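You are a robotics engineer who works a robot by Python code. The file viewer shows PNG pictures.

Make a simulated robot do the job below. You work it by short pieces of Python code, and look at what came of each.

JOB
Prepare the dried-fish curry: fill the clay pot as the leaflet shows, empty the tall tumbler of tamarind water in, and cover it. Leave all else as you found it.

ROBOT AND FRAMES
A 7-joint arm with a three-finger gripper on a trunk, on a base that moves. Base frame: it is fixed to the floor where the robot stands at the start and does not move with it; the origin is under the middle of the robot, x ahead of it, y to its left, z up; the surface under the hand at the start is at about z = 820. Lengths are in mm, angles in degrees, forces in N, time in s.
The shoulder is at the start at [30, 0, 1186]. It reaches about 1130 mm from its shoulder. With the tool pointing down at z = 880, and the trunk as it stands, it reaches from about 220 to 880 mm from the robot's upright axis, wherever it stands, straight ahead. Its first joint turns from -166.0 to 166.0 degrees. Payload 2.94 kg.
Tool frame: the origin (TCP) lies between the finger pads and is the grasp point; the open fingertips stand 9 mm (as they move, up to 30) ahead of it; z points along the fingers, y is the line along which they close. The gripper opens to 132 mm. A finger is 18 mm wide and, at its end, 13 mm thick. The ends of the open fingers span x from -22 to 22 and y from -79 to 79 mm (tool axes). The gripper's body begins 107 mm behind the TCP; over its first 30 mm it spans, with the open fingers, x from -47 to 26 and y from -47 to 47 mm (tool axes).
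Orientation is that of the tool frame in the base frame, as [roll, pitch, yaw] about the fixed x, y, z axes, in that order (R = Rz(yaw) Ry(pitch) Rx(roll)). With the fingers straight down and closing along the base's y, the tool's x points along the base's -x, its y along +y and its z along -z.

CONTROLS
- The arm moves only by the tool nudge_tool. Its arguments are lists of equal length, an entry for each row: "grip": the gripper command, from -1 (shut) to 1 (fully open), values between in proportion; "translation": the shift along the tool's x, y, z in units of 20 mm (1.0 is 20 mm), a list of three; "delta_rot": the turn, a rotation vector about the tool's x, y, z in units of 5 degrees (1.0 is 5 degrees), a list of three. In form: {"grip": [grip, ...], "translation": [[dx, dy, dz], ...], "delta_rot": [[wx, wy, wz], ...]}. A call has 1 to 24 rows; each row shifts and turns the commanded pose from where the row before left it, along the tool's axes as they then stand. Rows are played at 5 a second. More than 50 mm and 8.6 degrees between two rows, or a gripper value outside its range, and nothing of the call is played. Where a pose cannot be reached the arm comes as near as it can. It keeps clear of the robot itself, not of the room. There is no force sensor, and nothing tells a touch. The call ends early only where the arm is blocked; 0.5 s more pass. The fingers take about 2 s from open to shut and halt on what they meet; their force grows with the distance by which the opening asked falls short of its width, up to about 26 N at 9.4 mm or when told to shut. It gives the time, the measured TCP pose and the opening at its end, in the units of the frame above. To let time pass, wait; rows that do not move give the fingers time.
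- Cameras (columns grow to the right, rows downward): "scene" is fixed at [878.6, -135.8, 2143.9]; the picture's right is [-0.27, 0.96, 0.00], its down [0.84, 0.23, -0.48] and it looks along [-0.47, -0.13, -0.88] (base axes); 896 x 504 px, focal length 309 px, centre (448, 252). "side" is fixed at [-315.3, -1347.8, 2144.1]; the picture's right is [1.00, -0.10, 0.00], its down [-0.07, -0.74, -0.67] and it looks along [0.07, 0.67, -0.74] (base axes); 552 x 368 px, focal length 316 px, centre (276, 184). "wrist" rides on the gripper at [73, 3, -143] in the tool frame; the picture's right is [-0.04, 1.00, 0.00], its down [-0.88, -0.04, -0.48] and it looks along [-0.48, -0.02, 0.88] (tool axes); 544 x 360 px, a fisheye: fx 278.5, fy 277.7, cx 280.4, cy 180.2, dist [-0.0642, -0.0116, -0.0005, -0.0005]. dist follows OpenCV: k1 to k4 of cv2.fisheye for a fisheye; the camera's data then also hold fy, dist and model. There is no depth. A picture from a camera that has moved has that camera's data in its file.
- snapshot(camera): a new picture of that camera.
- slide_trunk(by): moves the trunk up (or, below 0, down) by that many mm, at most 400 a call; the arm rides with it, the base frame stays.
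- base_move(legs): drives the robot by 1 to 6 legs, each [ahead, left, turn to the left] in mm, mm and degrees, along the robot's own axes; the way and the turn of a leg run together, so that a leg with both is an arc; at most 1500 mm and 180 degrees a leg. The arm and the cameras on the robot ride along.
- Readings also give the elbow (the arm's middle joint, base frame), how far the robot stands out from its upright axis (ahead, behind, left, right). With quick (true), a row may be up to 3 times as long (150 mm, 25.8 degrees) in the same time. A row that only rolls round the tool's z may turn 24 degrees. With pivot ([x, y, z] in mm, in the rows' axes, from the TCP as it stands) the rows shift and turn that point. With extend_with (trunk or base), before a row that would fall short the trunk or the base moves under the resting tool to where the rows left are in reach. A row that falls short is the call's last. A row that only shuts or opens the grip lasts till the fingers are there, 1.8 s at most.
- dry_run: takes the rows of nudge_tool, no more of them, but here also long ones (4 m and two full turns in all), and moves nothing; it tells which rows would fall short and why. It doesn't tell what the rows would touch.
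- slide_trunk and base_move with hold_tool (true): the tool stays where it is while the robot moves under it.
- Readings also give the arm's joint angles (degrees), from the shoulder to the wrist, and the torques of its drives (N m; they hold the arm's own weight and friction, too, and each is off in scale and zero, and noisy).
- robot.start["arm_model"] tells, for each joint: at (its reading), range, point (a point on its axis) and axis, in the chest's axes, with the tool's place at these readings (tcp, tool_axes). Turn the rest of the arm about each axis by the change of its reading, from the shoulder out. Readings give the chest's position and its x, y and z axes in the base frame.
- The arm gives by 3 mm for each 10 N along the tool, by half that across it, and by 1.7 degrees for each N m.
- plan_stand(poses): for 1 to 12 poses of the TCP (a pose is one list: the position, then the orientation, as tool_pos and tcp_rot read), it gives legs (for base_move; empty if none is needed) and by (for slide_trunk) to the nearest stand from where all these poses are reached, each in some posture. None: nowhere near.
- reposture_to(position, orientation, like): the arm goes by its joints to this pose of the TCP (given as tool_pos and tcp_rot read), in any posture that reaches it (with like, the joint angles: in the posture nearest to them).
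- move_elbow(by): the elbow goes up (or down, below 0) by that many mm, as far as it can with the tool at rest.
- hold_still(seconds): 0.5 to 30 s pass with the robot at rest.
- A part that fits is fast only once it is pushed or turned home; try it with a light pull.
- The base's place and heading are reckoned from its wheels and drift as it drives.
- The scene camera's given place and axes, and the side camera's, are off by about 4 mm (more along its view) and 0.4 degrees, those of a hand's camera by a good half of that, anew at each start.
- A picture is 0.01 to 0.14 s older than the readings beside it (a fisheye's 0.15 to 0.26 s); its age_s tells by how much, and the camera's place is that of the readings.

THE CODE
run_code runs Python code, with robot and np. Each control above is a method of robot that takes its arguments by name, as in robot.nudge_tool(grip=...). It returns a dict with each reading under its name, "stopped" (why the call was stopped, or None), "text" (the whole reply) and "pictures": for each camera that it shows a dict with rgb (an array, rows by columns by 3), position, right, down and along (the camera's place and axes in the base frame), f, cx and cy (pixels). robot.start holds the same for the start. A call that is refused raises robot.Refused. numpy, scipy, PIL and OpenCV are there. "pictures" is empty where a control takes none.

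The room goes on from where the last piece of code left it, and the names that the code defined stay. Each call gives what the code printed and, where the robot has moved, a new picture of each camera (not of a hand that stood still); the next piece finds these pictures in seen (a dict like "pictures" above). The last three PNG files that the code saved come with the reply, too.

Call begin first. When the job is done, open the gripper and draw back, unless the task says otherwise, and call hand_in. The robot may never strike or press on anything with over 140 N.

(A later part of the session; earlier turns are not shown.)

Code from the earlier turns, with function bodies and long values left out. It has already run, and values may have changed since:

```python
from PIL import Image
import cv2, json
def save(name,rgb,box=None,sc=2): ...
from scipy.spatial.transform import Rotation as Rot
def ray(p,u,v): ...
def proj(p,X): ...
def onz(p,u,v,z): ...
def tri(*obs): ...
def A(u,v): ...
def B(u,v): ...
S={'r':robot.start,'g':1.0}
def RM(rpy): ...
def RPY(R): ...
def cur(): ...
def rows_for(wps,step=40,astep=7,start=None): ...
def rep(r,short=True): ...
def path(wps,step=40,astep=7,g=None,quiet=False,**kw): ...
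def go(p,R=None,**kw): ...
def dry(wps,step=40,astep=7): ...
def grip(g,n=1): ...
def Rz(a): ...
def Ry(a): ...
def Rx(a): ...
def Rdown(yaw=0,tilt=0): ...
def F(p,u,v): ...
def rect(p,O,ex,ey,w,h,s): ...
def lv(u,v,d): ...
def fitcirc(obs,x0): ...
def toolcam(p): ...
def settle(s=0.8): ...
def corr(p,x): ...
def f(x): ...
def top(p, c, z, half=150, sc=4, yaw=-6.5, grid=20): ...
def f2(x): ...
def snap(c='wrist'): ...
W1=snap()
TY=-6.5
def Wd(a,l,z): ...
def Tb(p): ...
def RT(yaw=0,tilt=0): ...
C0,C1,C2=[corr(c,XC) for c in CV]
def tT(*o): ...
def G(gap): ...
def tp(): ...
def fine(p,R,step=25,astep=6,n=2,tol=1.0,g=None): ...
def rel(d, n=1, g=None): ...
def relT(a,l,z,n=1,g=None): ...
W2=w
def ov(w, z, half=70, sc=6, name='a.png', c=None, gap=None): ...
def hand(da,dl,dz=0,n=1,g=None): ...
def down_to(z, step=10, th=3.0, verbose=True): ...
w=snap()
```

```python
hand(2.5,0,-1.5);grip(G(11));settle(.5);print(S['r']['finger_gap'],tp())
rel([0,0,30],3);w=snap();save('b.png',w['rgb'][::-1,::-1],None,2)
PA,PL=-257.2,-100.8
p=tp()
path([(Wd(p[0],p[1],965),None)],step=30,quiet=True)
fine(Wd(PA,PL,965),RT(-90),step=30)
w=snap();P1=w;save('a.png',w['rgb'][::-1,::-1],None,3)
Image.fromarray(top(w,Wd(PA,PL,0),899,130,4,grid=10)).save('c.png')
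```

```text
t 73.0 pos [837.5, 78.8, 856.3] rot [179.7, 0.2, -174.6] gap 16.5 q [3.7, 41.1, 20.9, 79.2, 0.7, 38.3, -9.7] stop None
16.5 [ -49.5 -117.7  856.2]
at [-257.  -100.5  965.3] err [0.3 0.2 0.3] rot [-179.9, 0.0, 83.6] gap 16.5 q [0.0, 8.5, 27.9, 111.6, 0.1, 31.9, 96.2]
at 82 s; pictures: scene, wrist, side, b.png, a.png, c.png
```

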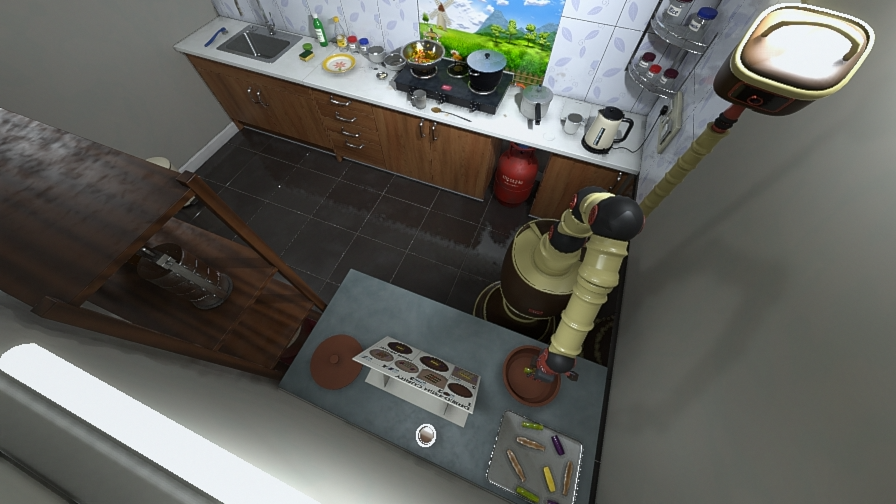

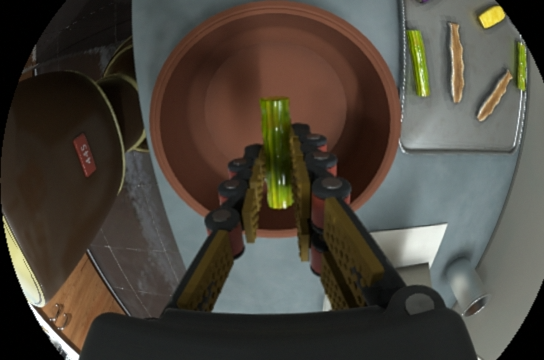

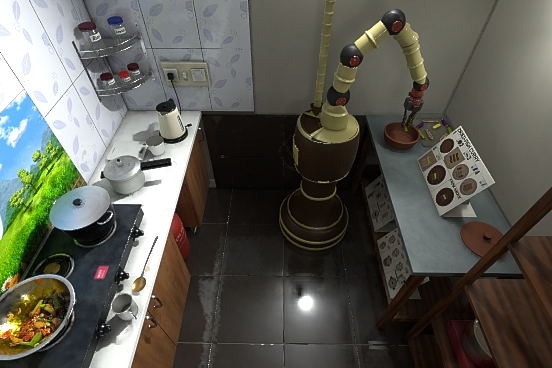

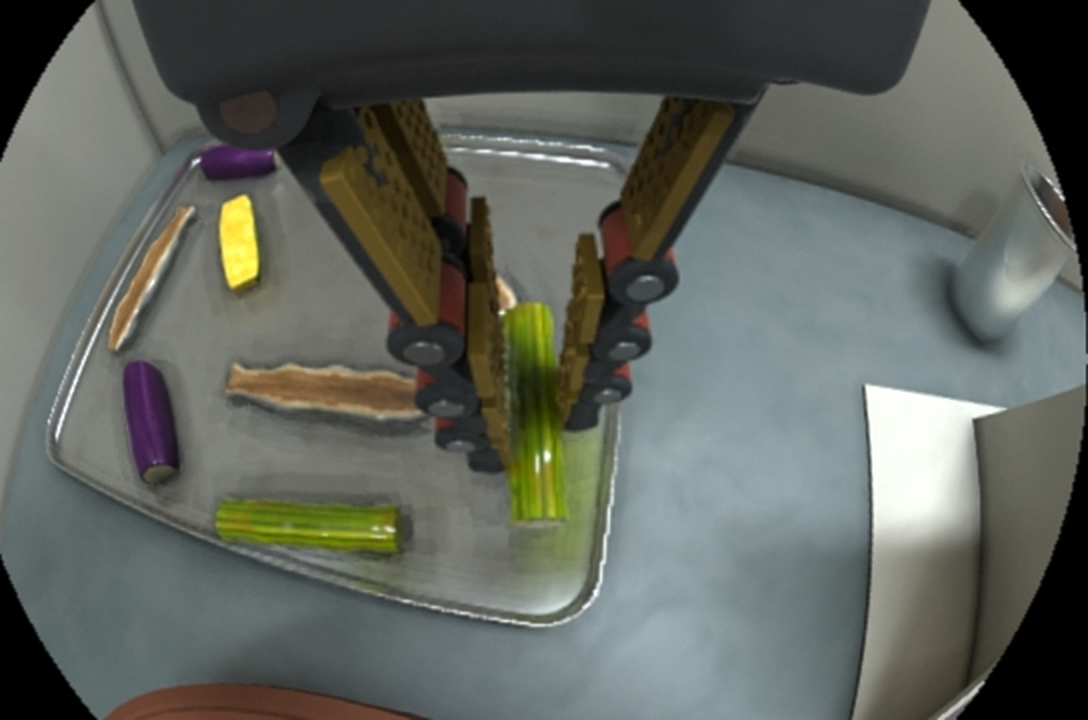

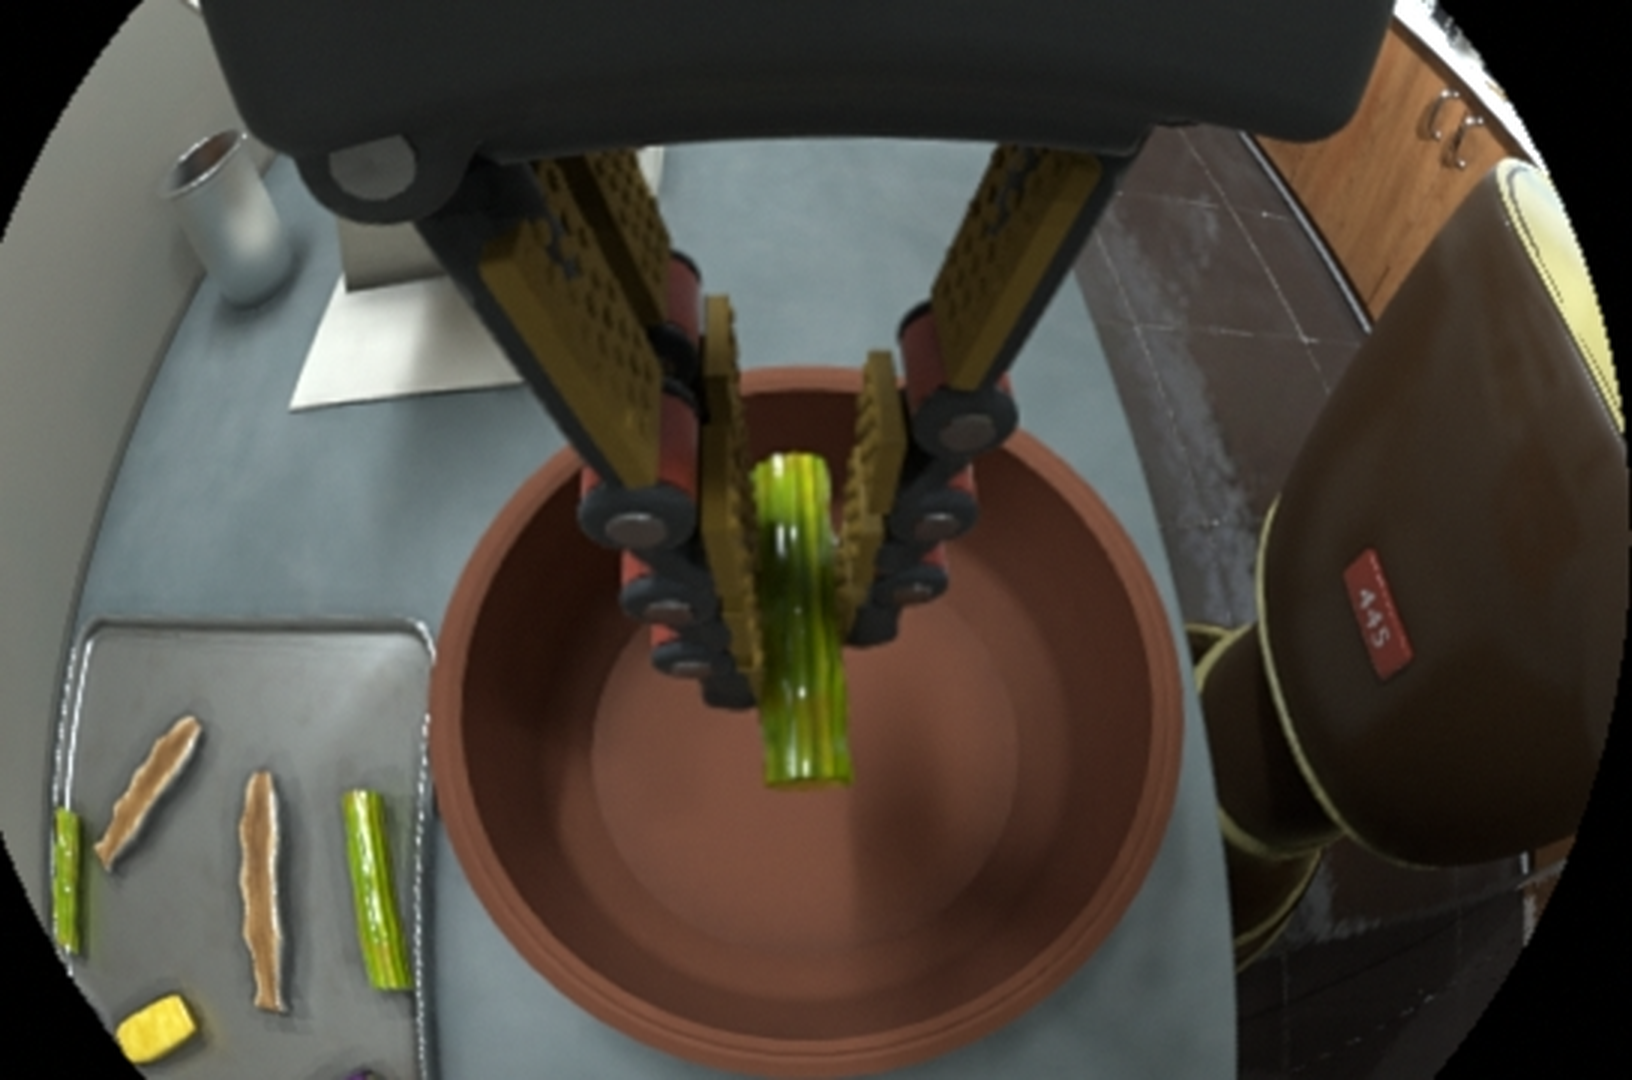

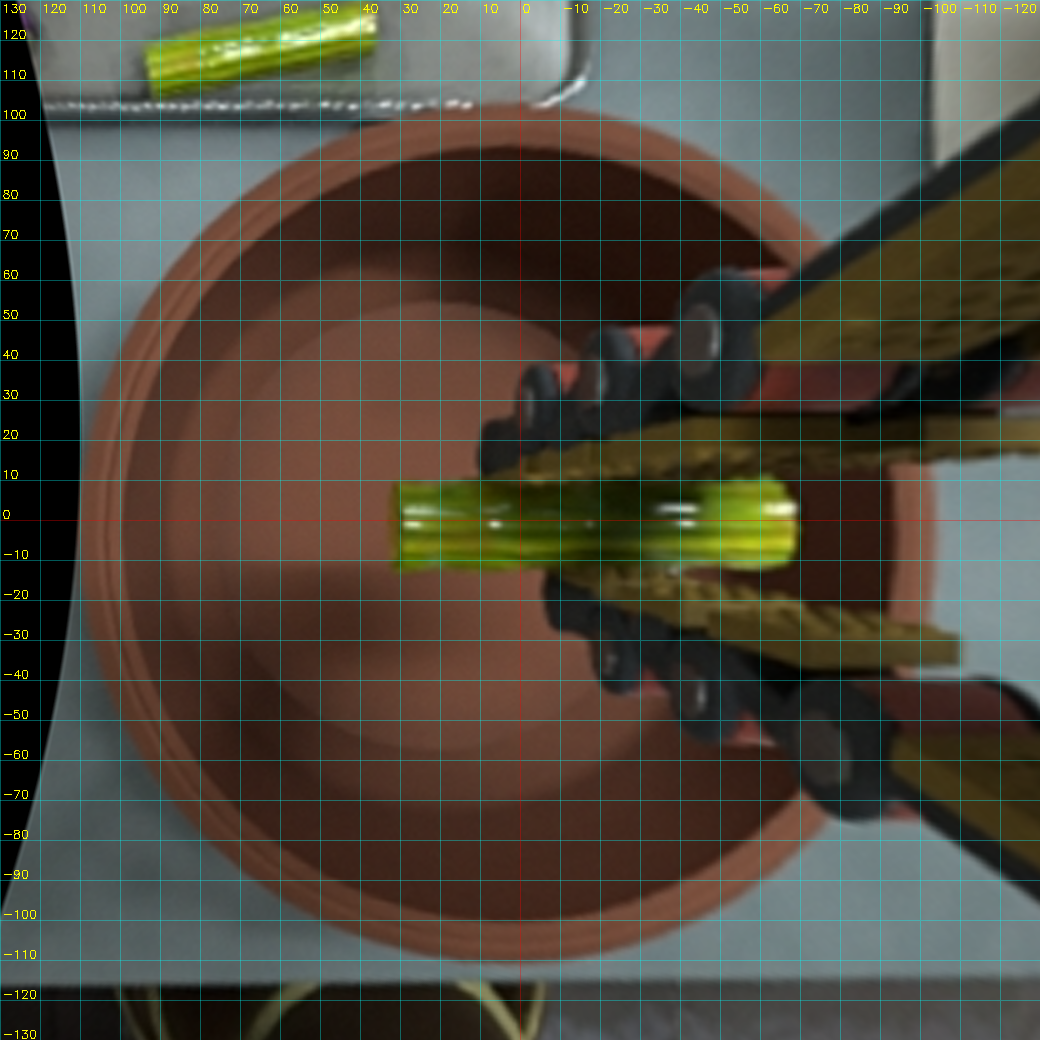

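```python
PA,PL=-260.5,-98.1
fine(Wd(PA+35,PL,885),RT(-90),step=20)
down_to(856,th=1.5)
w=snap();ov(w,837,100,5,c=Wd(PA,PL,0));
```

```text
at [-225.4  -97.4  884.8] err [ 0.2  0.6 -0.2] rot [-180.0, -0.3, 83.0] gap 16.5 q [0.2, 18.7, 31.3, 104.7, 0.6, 25.0, 96.2]
down [-225.6  -95.6  856.9] dT 1.4
at 90 s; pictures: scene, wrist, side, a.png
```

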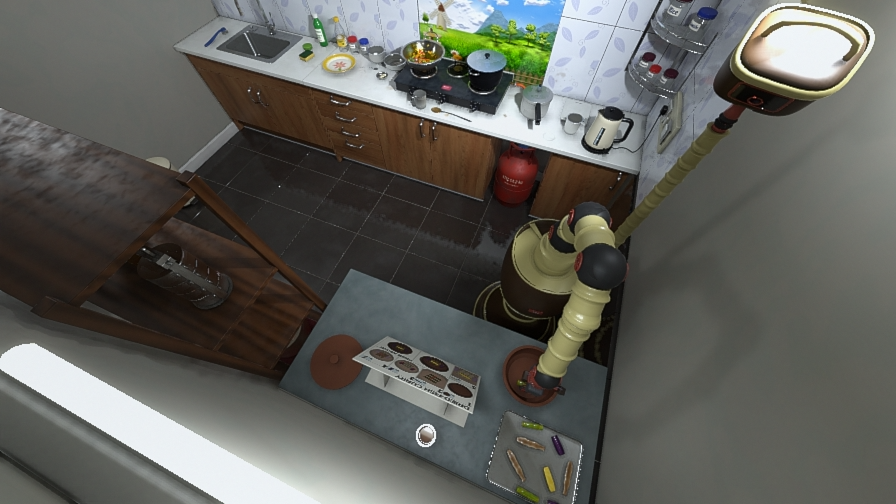

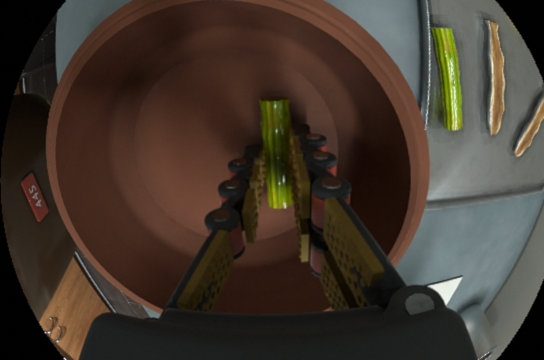

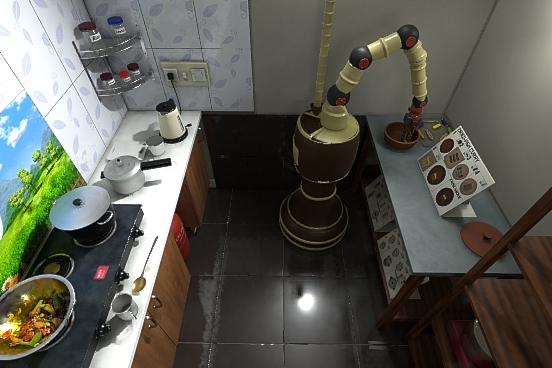

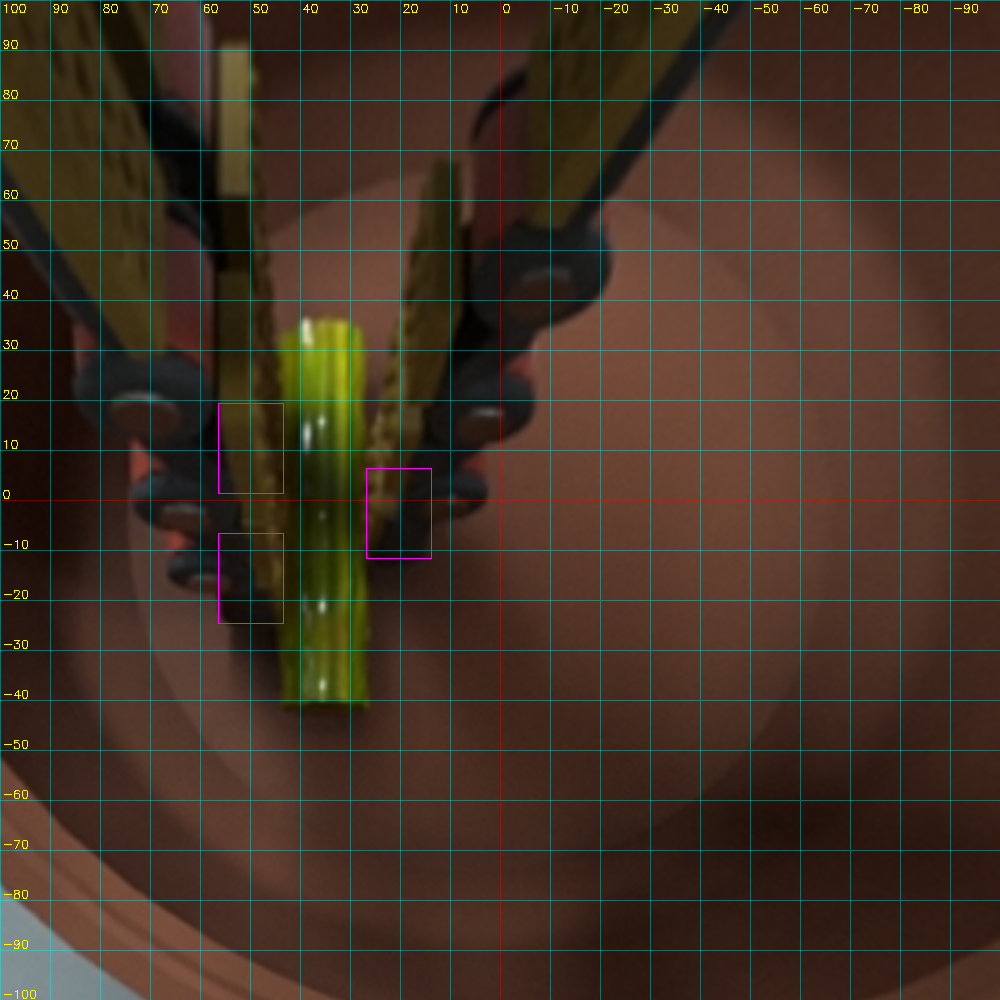

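```python
hand(2,0,2);hand(0,0,-1);settle(.5)
grip(G(22));settle(.5)
rel([0,0,24],4);rel([0,0,84],3);settle(.5)
fine(Wd(PA-10,PL,965),RT(-90),g=G(50),n=1)
w=snap();Image.fromarray(top(w,Wd(PA,PL,0),834,100,5,grid=10)).save('a.png')
```

```text
t 92.2 pos [663.8, 116.9, 854.8] rot [179.9, -0.1, 83.2] gap 21.7 q [0.3, 21.5, 32.7, 103.2, 0.2, 22.3, 96.4] stop None
at [-270.3  -98.5  964.9] err [ 0.2 -0.5 -0.1] rot [-179.9, 0.1, 83.6] gap 49.8 q [-0.5, 6.6, 29.1, 112.9, 0.0, 31.3, 96.8]
at 97 s; pictures: scene, wrist, side, a.png
```

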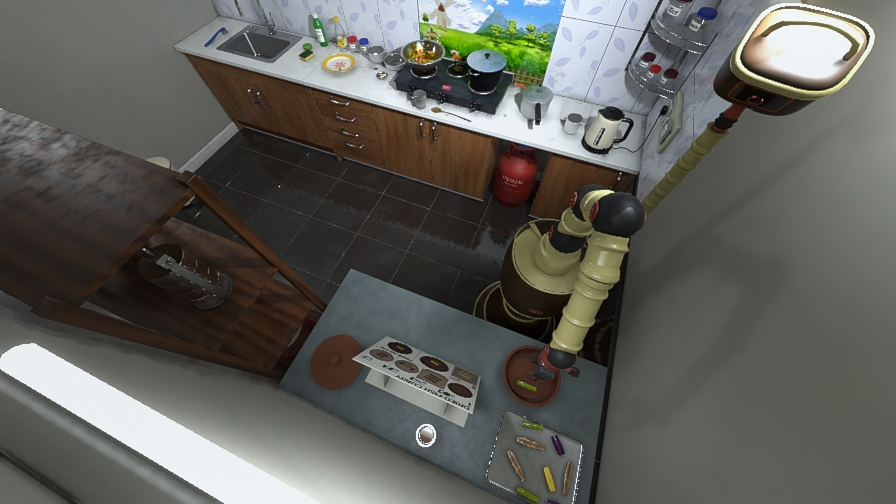

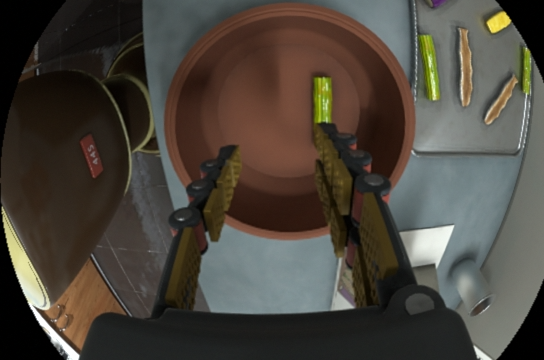

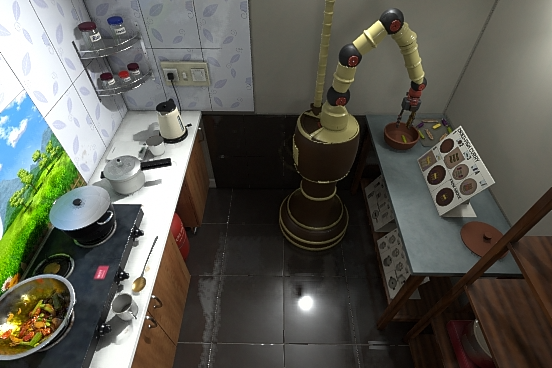

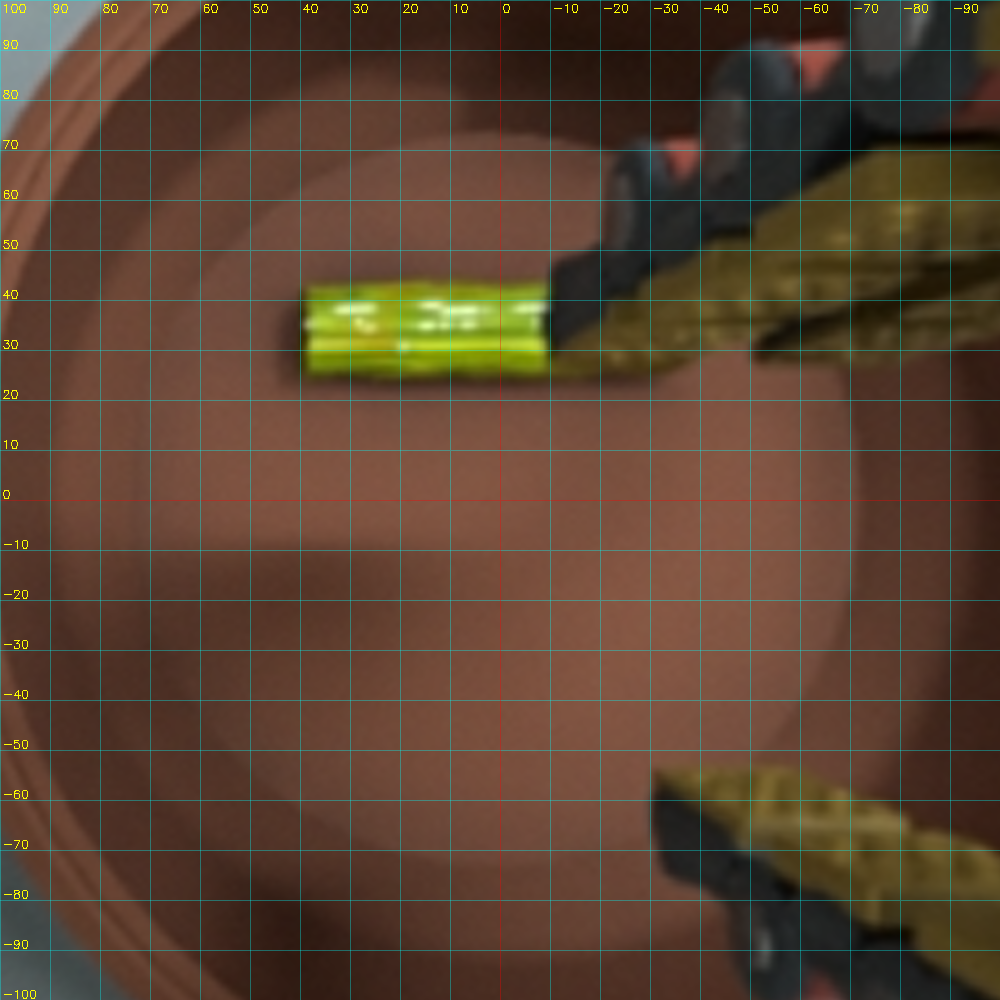

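```python
path([(Wd(-100,-40,965),RT(-78.5))],quiet=True,g=G(30))
fine(Wd(-100,-40,890),RT(-78.5))
w=snap();ov(w,833);
```

```text
at [-99.8 -40.4 890.2] err [ 0.2 -0.4  0.2] rot [180.0, 0.2, 94.8] gap 30.1 q [-4.0, 32.2, 25.0, 85.0, -0.3, 37.4, 89.4]
at 101 s; pictures: scene, wrist, side, a.png
```

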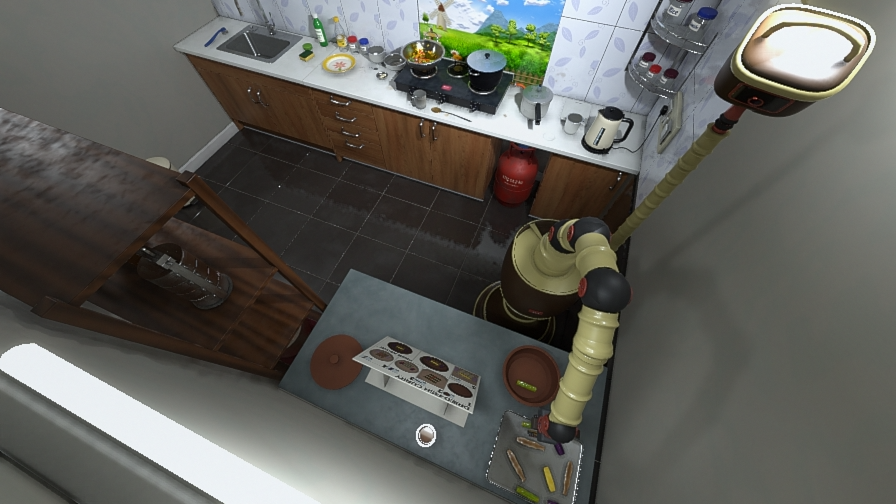

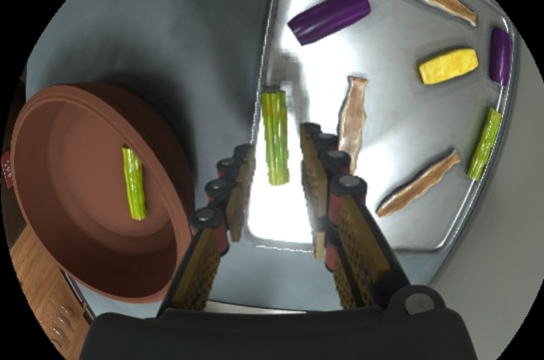

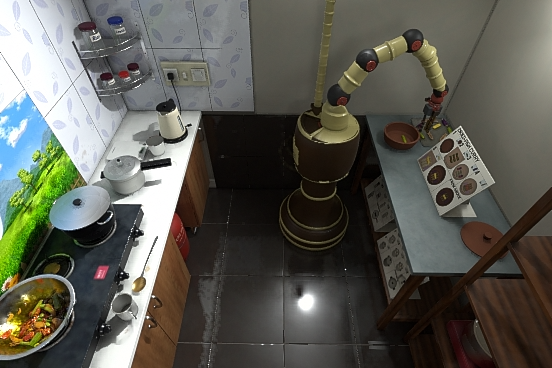

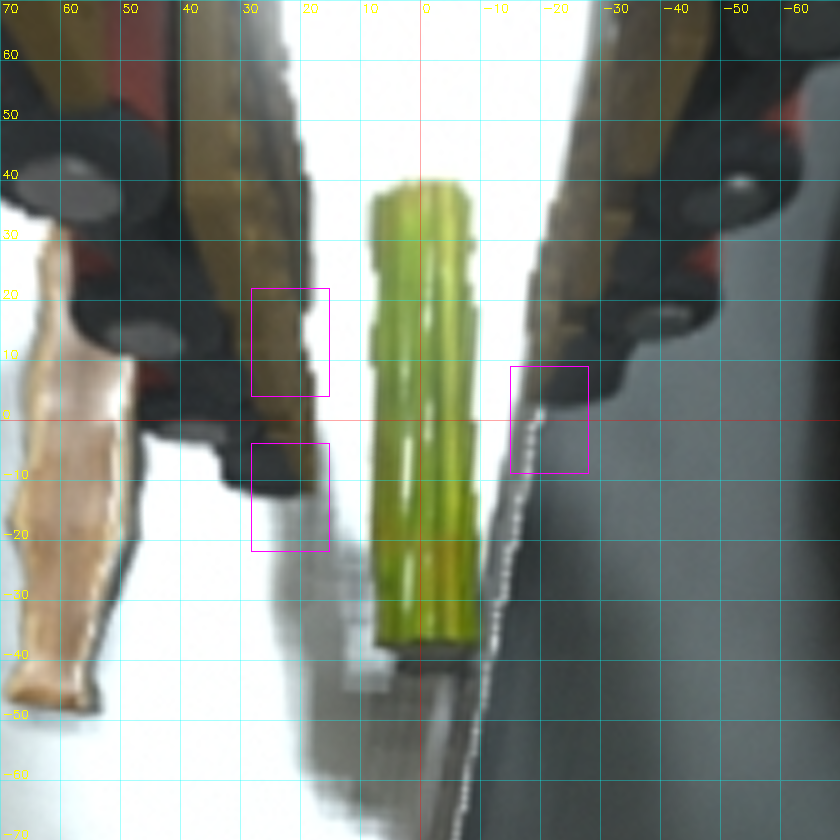

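```python
hand(1,0,0)
down_to(864)
hand(0,16,0,6);settle(.5)
w=snap();ov(w,833);print(tp())
```

```text
down [-100.9  -40.2  863.8] dT -0.1
[-84.7 -39.2 864.4]
at 109 s; pictures: scene, wrist, side, a.png
```

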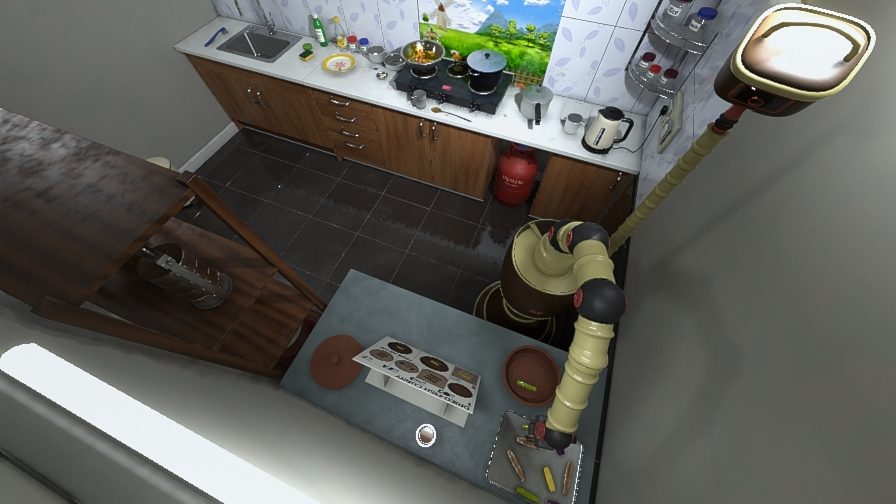

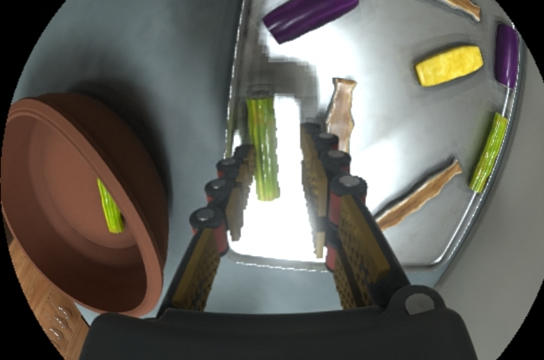

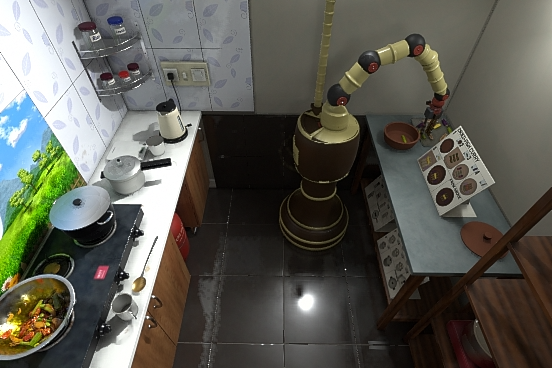

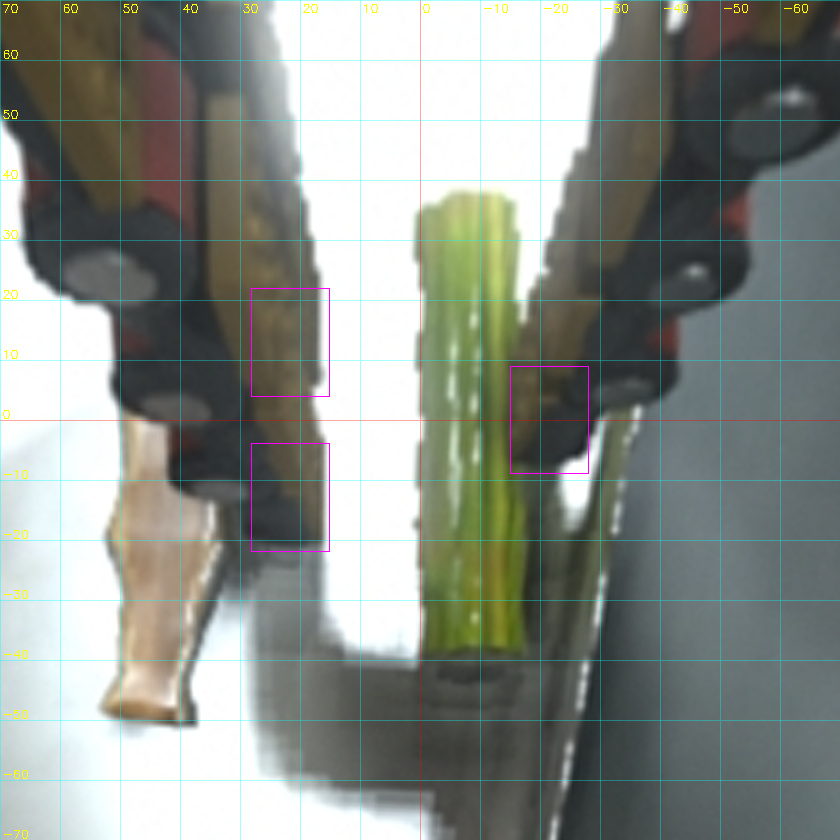

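```python
hand(0,4,0,2);hand(-1,-4,0,1)
ok=down_to(856.5)
grip(G(11));settle(.5);print(S['r']['finger_gap'],tp())
rel([0,0,30],3);rel([0,0,78],3)
fine(Wd(PA,PL,965),RT(-90),step=30,n=1)
fine(Wd(PA-0.5,PL,884),RT(-90),step=20)
w=snap();ov(w,834,100,5,c=Wd(PA,PL,0));ov(w,884-21,60,5,name='b.png');
```

```text
down [-84.5 -36.7 857.4] dT 0.1
t 116.7 pos [812.0, 163.0, 855.5] rot [-179.9, -0.1, 94.8] gap 16.5 q [-3.8, 36.9, 25.1, 81.1, 0.5, 36.6, 88.6] stop None
16.5 [-84.4 -36.9 855.5]
at [-259.7  -98.7  965. ] err [ 0.7 -0.7  0. ] rot [179.8, 0.1, 83.3] gap 16.5 q [-0.3, 7.2, 30.7, 110.4, -0.3, 31.2, 97.3]
at [-259.6  -97.8  883.4] err [ 1.4  0.1 -0.6] rot [180.0, 0.0, 83.3] gap 16.5 q [-0.2, 13.9, 35.2, 107.8, 0.4, 22.8, 96.4]
at 128 s; pictures: scene, wrist, side, a.png, b.png
```

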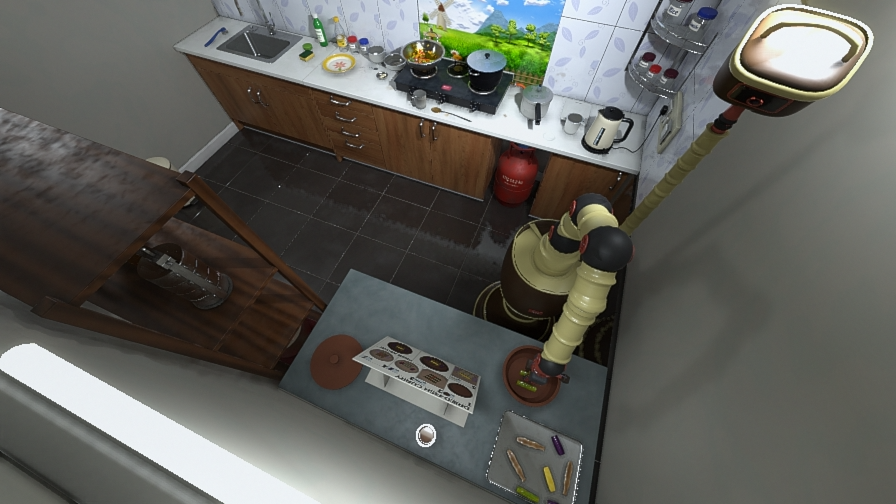

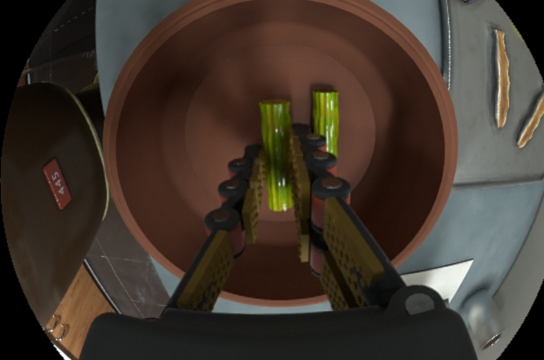

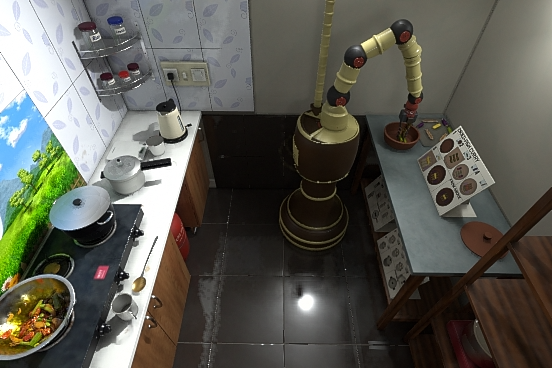

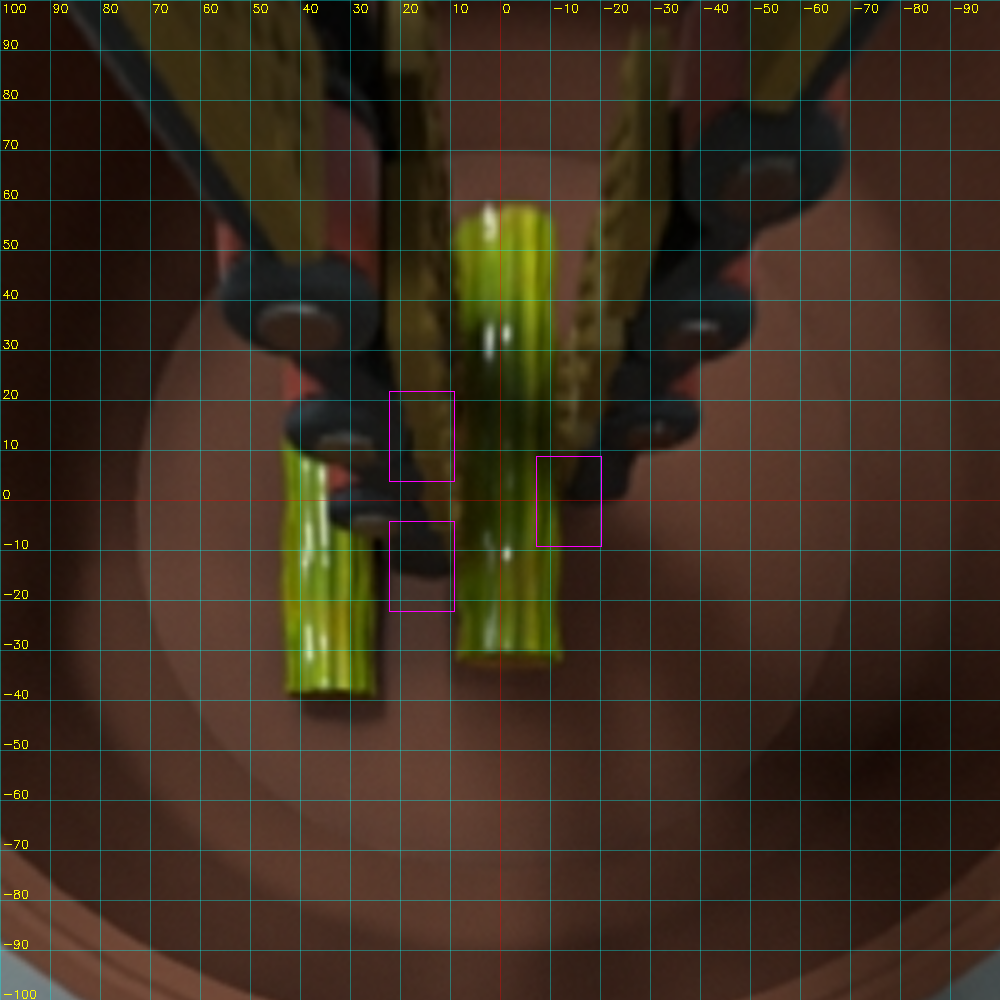

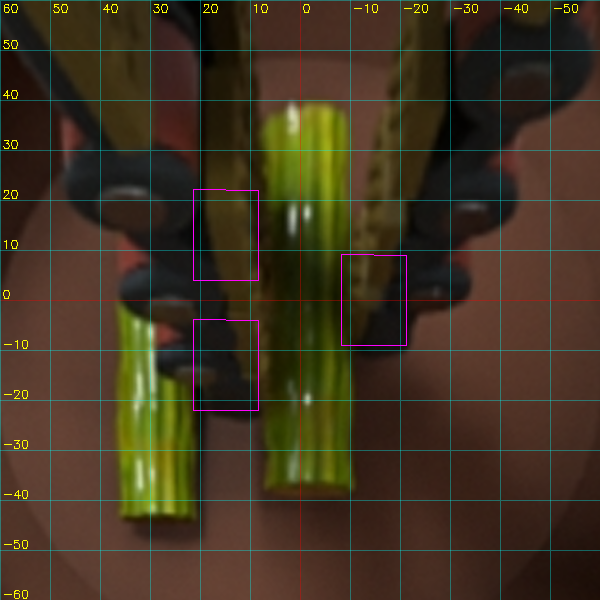

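```python
hand(0,-0.5,0)
down_to(857,th=1.5)
grip(G(21));settle(.5)
rel([0,0,24],4);rel([0,0,84],3)
def potlook(z=834,name='a.png',yaw=-90,h=965):
    fine(Wd(PA,PL,h),RT(yaw),g=G(100),n=1);settle(1)
    w=snap();Image.fromarray(top(w,Wd(PA,PL,0),z,100,5,grid=10)).save(name);return w
potlook()
def lean(deg): return Rz(TY)@Ry(-deg)@Rz(-TY)   # fingers lean to the wall, body away from it
def tipto(a,l,z,R,d=29.5): return Wd(a,l,z)-R[:,2]*d
R3=lean(12)@RT(-90)
print(R3[:,1]*100,R3[:,2]*100)
dry([(tipto(103,-5,880,R3),R3),(tipto(103,-5,830,R3),R3),(tipto(100,93,830,R3),R3)])
R3b=lean(12)@RT(90)
```

```text
touch [-260.1  -99.2  858.3] cmd 857 2.0599999999999987
t 134.7 pos [629.2, 120.6, 855.7] rot [179.9, 0.3, 83.2] gap 20.4 q [-0.4, 16.5, 36.8, 106.6, -0.8, 19.8, 97.8] stop None
at [-260.3  -98.6  964.7] err [ 0.1 -0.5 -0.3] rot [179.8, -0.2, 83.4] gap 100.0 q [-0.3, 6.2, 30.7, 110.5, 0.2, 32.2, 96.8]
[ 97.2 -11.1  20.8] [ 20.7  -2.4 -97.8]
every row is in reach
at 141 s; pictures: scene, wrist, side, a.png
```

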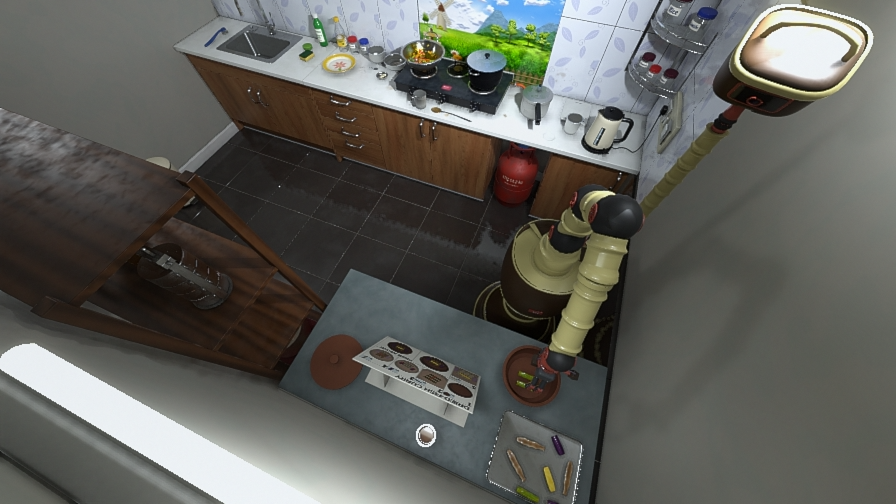

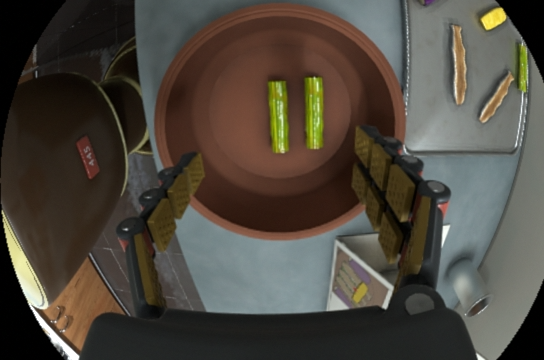

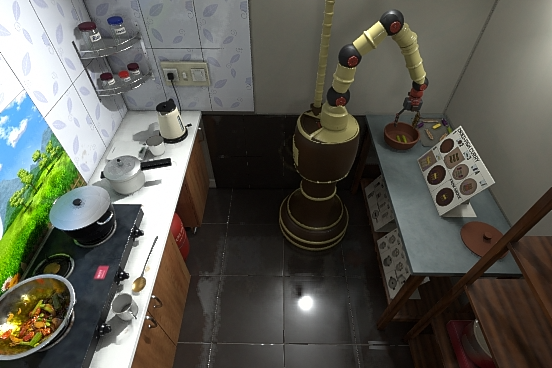

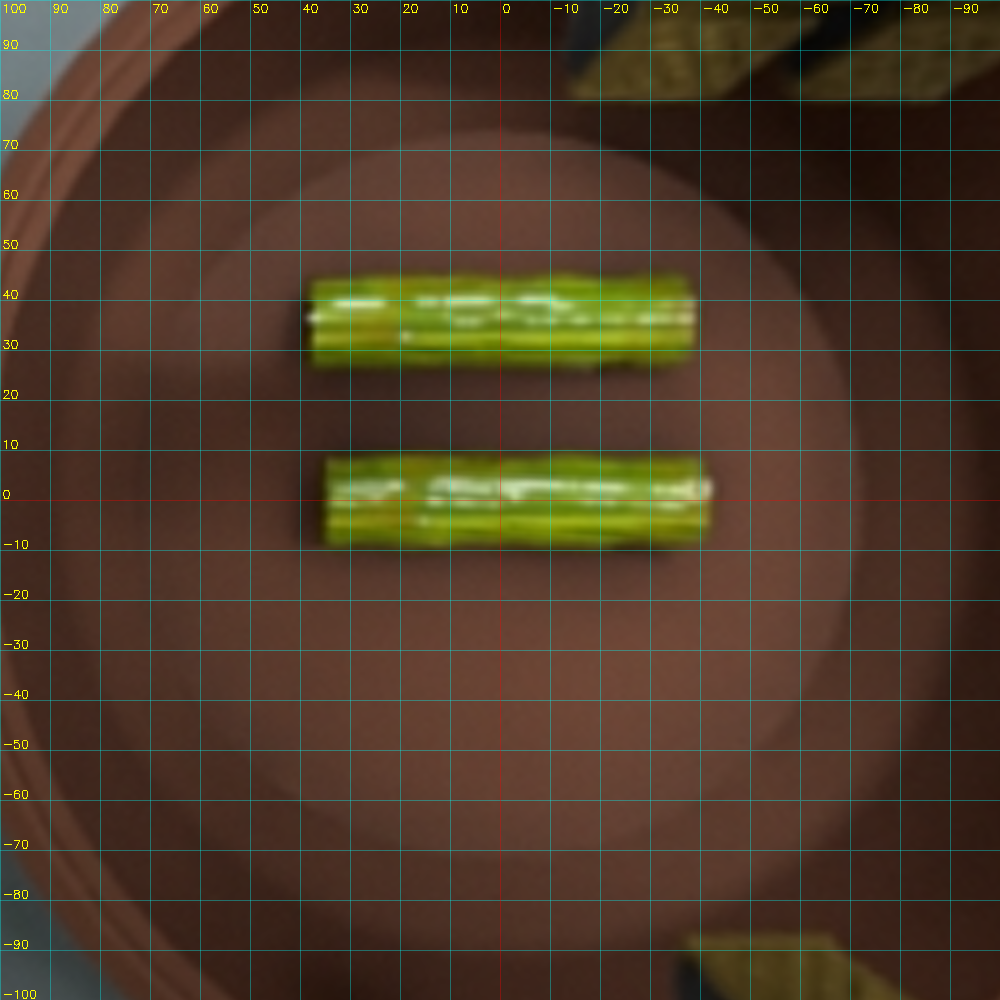

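```python
R3=lean(9)@RT(-91.5)
path([(Wd(-80,-40,965),R3),(tipto(80,-5,900,R3),R3)],g=G(30),quiet=True,step=30)
fine(tipto(102,-5,862,R3),R3,step=12)
w=snap();ov(w,833);print(S['r']['joint torques'])
```

```text
at [ 97.7  -5.9 890.8] err [ 0.2 -0.9 -0.3] rot [171.0, -0.1, 81.6] gap 30.0 q [-4.4, 54.5, 15.1, 53.9, -2.5, 47.3, 104.3]
[-0.19, -40.63, -24.72, -13.16, 0.06, -0.64, 0.38]
at 149 s; pictures: scene, wrist, side, a.png
```

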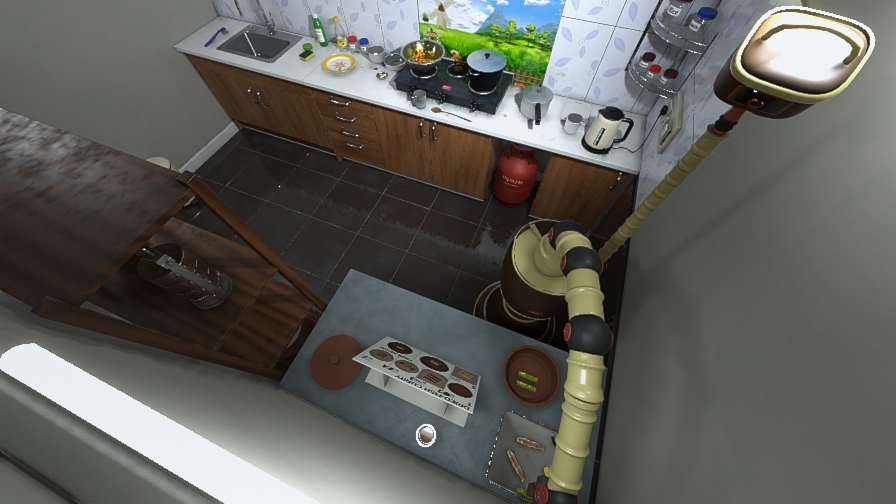

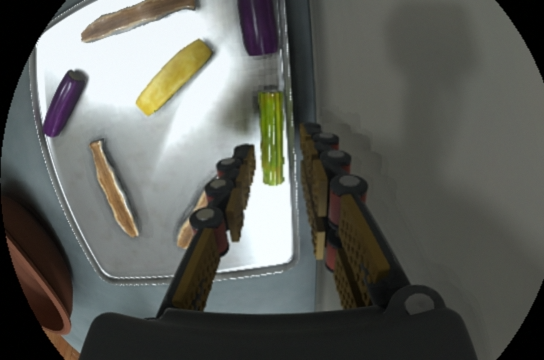

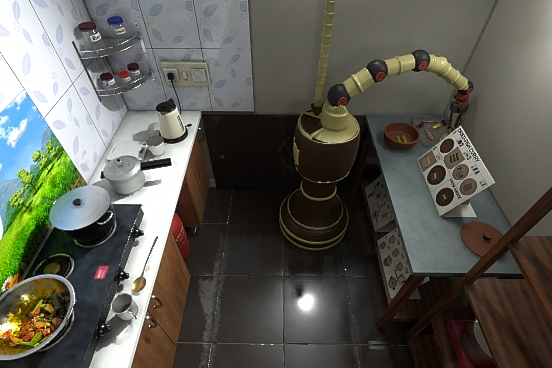

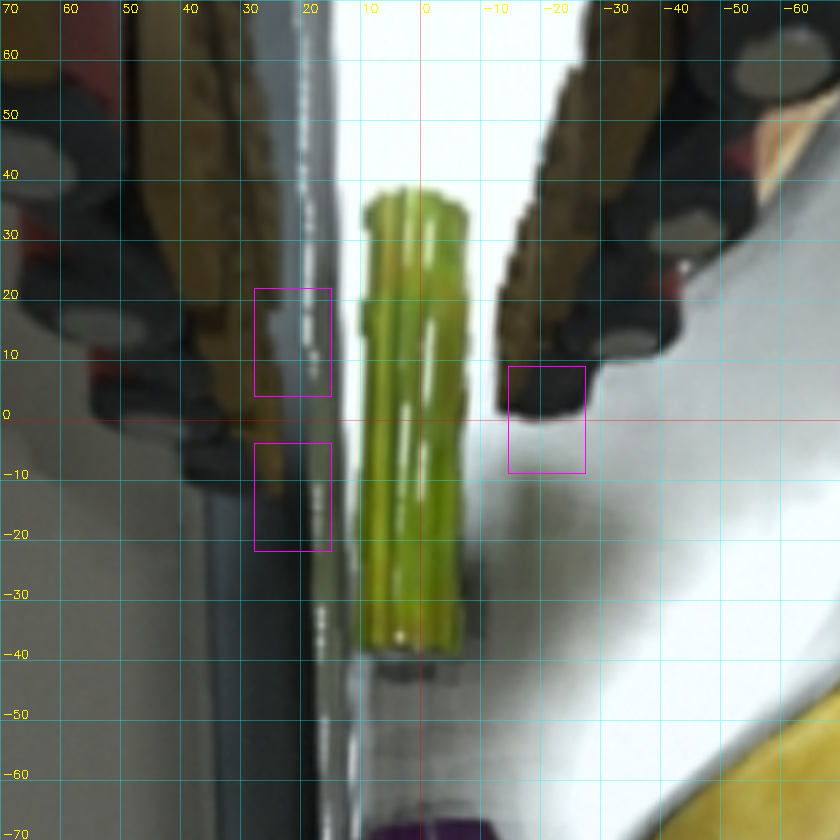

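```python
down_to(861.5)
hand(0,-20,0,8);settle(.5);hand(0,3.5,0);settle(.5)
w=snap();ov(w,833);print(tp())
```

```text
down [ 97.3  -5.3 861.6] dT 0.0
[ 80.9  -4.5 861.3]
at 158 s; pictures: scene, wrist, side, a.png
```

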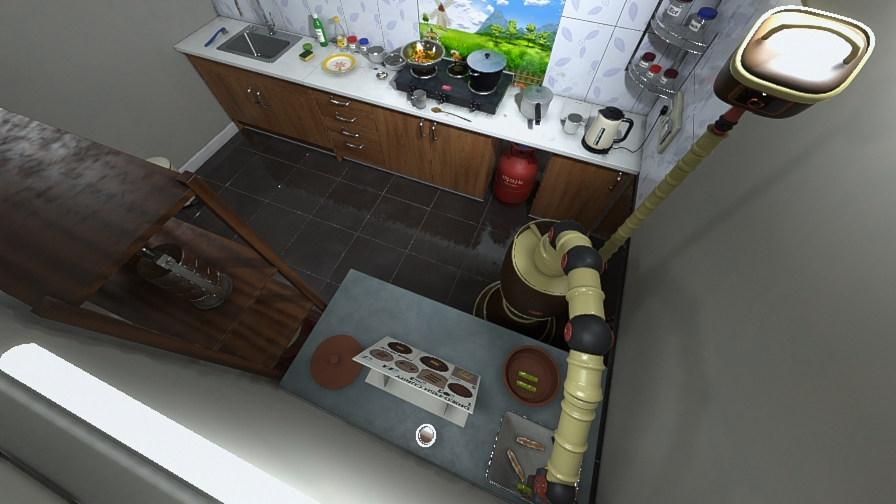

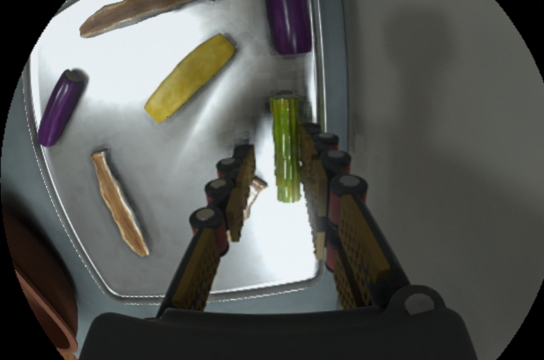

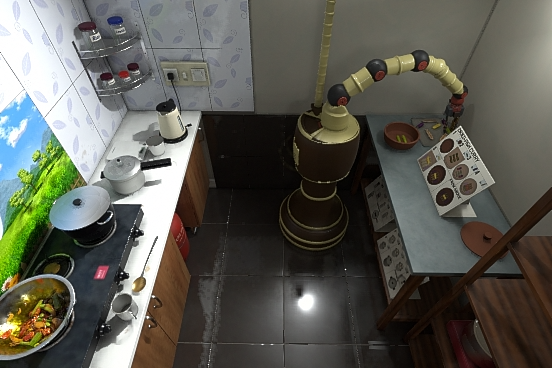

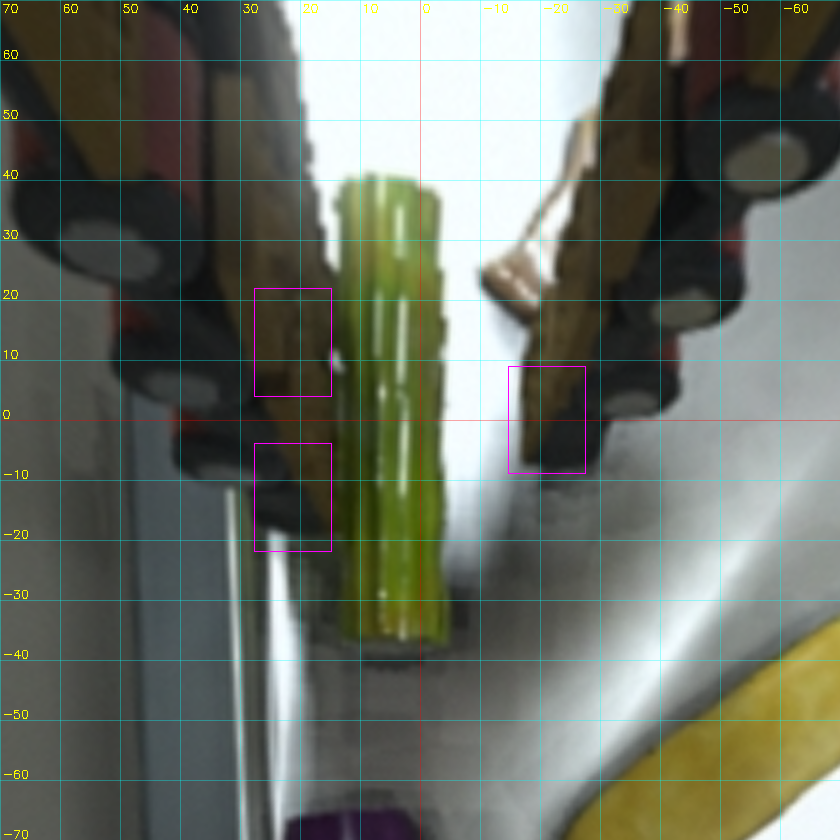

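```python
def turn_tip(R1,d=29.5,n=None):
    p,R=cur();rv=Rot.from_matrix(R.T@R1).as_rotvec(degrees=True)
    n=n or max(1,int(np.ceil(np.linalg.norm(rv)/3)))
    r=robot.nudge_tool(grip=[S['g']]*n,translation=[[0,0,0]]*n,delta_rot=[(rv/n/5).tolist()]*n,pivot=[0,0,d]);S['r']=r
    if r['stopped']:print(r['text'])
    return r
hand(1,0,2);turn_tip(lean(3)@RT(-91));grip(G(22));hand(0,1,0)
down_to(857)
grip(G(11));settle(.5);print(S['r']['finger_gap'],tp())
relT(-3,0,15,3);w=snap();save('b.png',w['rgb'][::-1,::-1],None,2)
relT(-30,0,92,4)
fine(Wd(PA-35,PL,965),RT(-90),step=30,n=1)
fine(Wd(PA-35.5,PL,884),RT(-90),step=20)
w=snap();ov(w,834,100,5,c=Wd(PA,PL,0));ov(w,884-22,60,5,name='c.png');
```

```text
t 160.8 pos [981.9, 175.5, 864.1] rot [177.1, 0.0, 83.0] gap 21.9 q [-4.2, 59.2, 13.3, 50.2, -0.7, 54.0, 101.5] stop None
down [ 84.3  -5.9 858.3] dT -0.1
t 167.0 pos [984.0, 174.6, 856.4] rot [177.3, 0.2, 83.0] gap 16.5 q [-4.1, 60.3, 13.1, 49.3, -0.7, 54.1, 101.5] stop None
16.5 [ 85.3  -5.8 856.4]
at [-296.1  -99.2  963.4] err [-0.7 -1.  -1.6] rot [-179.9, -0.2, 83.3] gap 16.5 q [-0.6, 1.8, 34.2, 113.9, 0.5, 29.8, 96.9]
at [-297.1  -97.6  882.6] err [-1.   0.7 -1.4] rot [-179.9, -0.1, 83.2] gap 16.5 q [-0.9, 9.5, 39.6, 110.6, 0.2, 20.2, 97.5]
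at 178 s; pictures: scene, wrist, side, b.png, a.png, c.png
```

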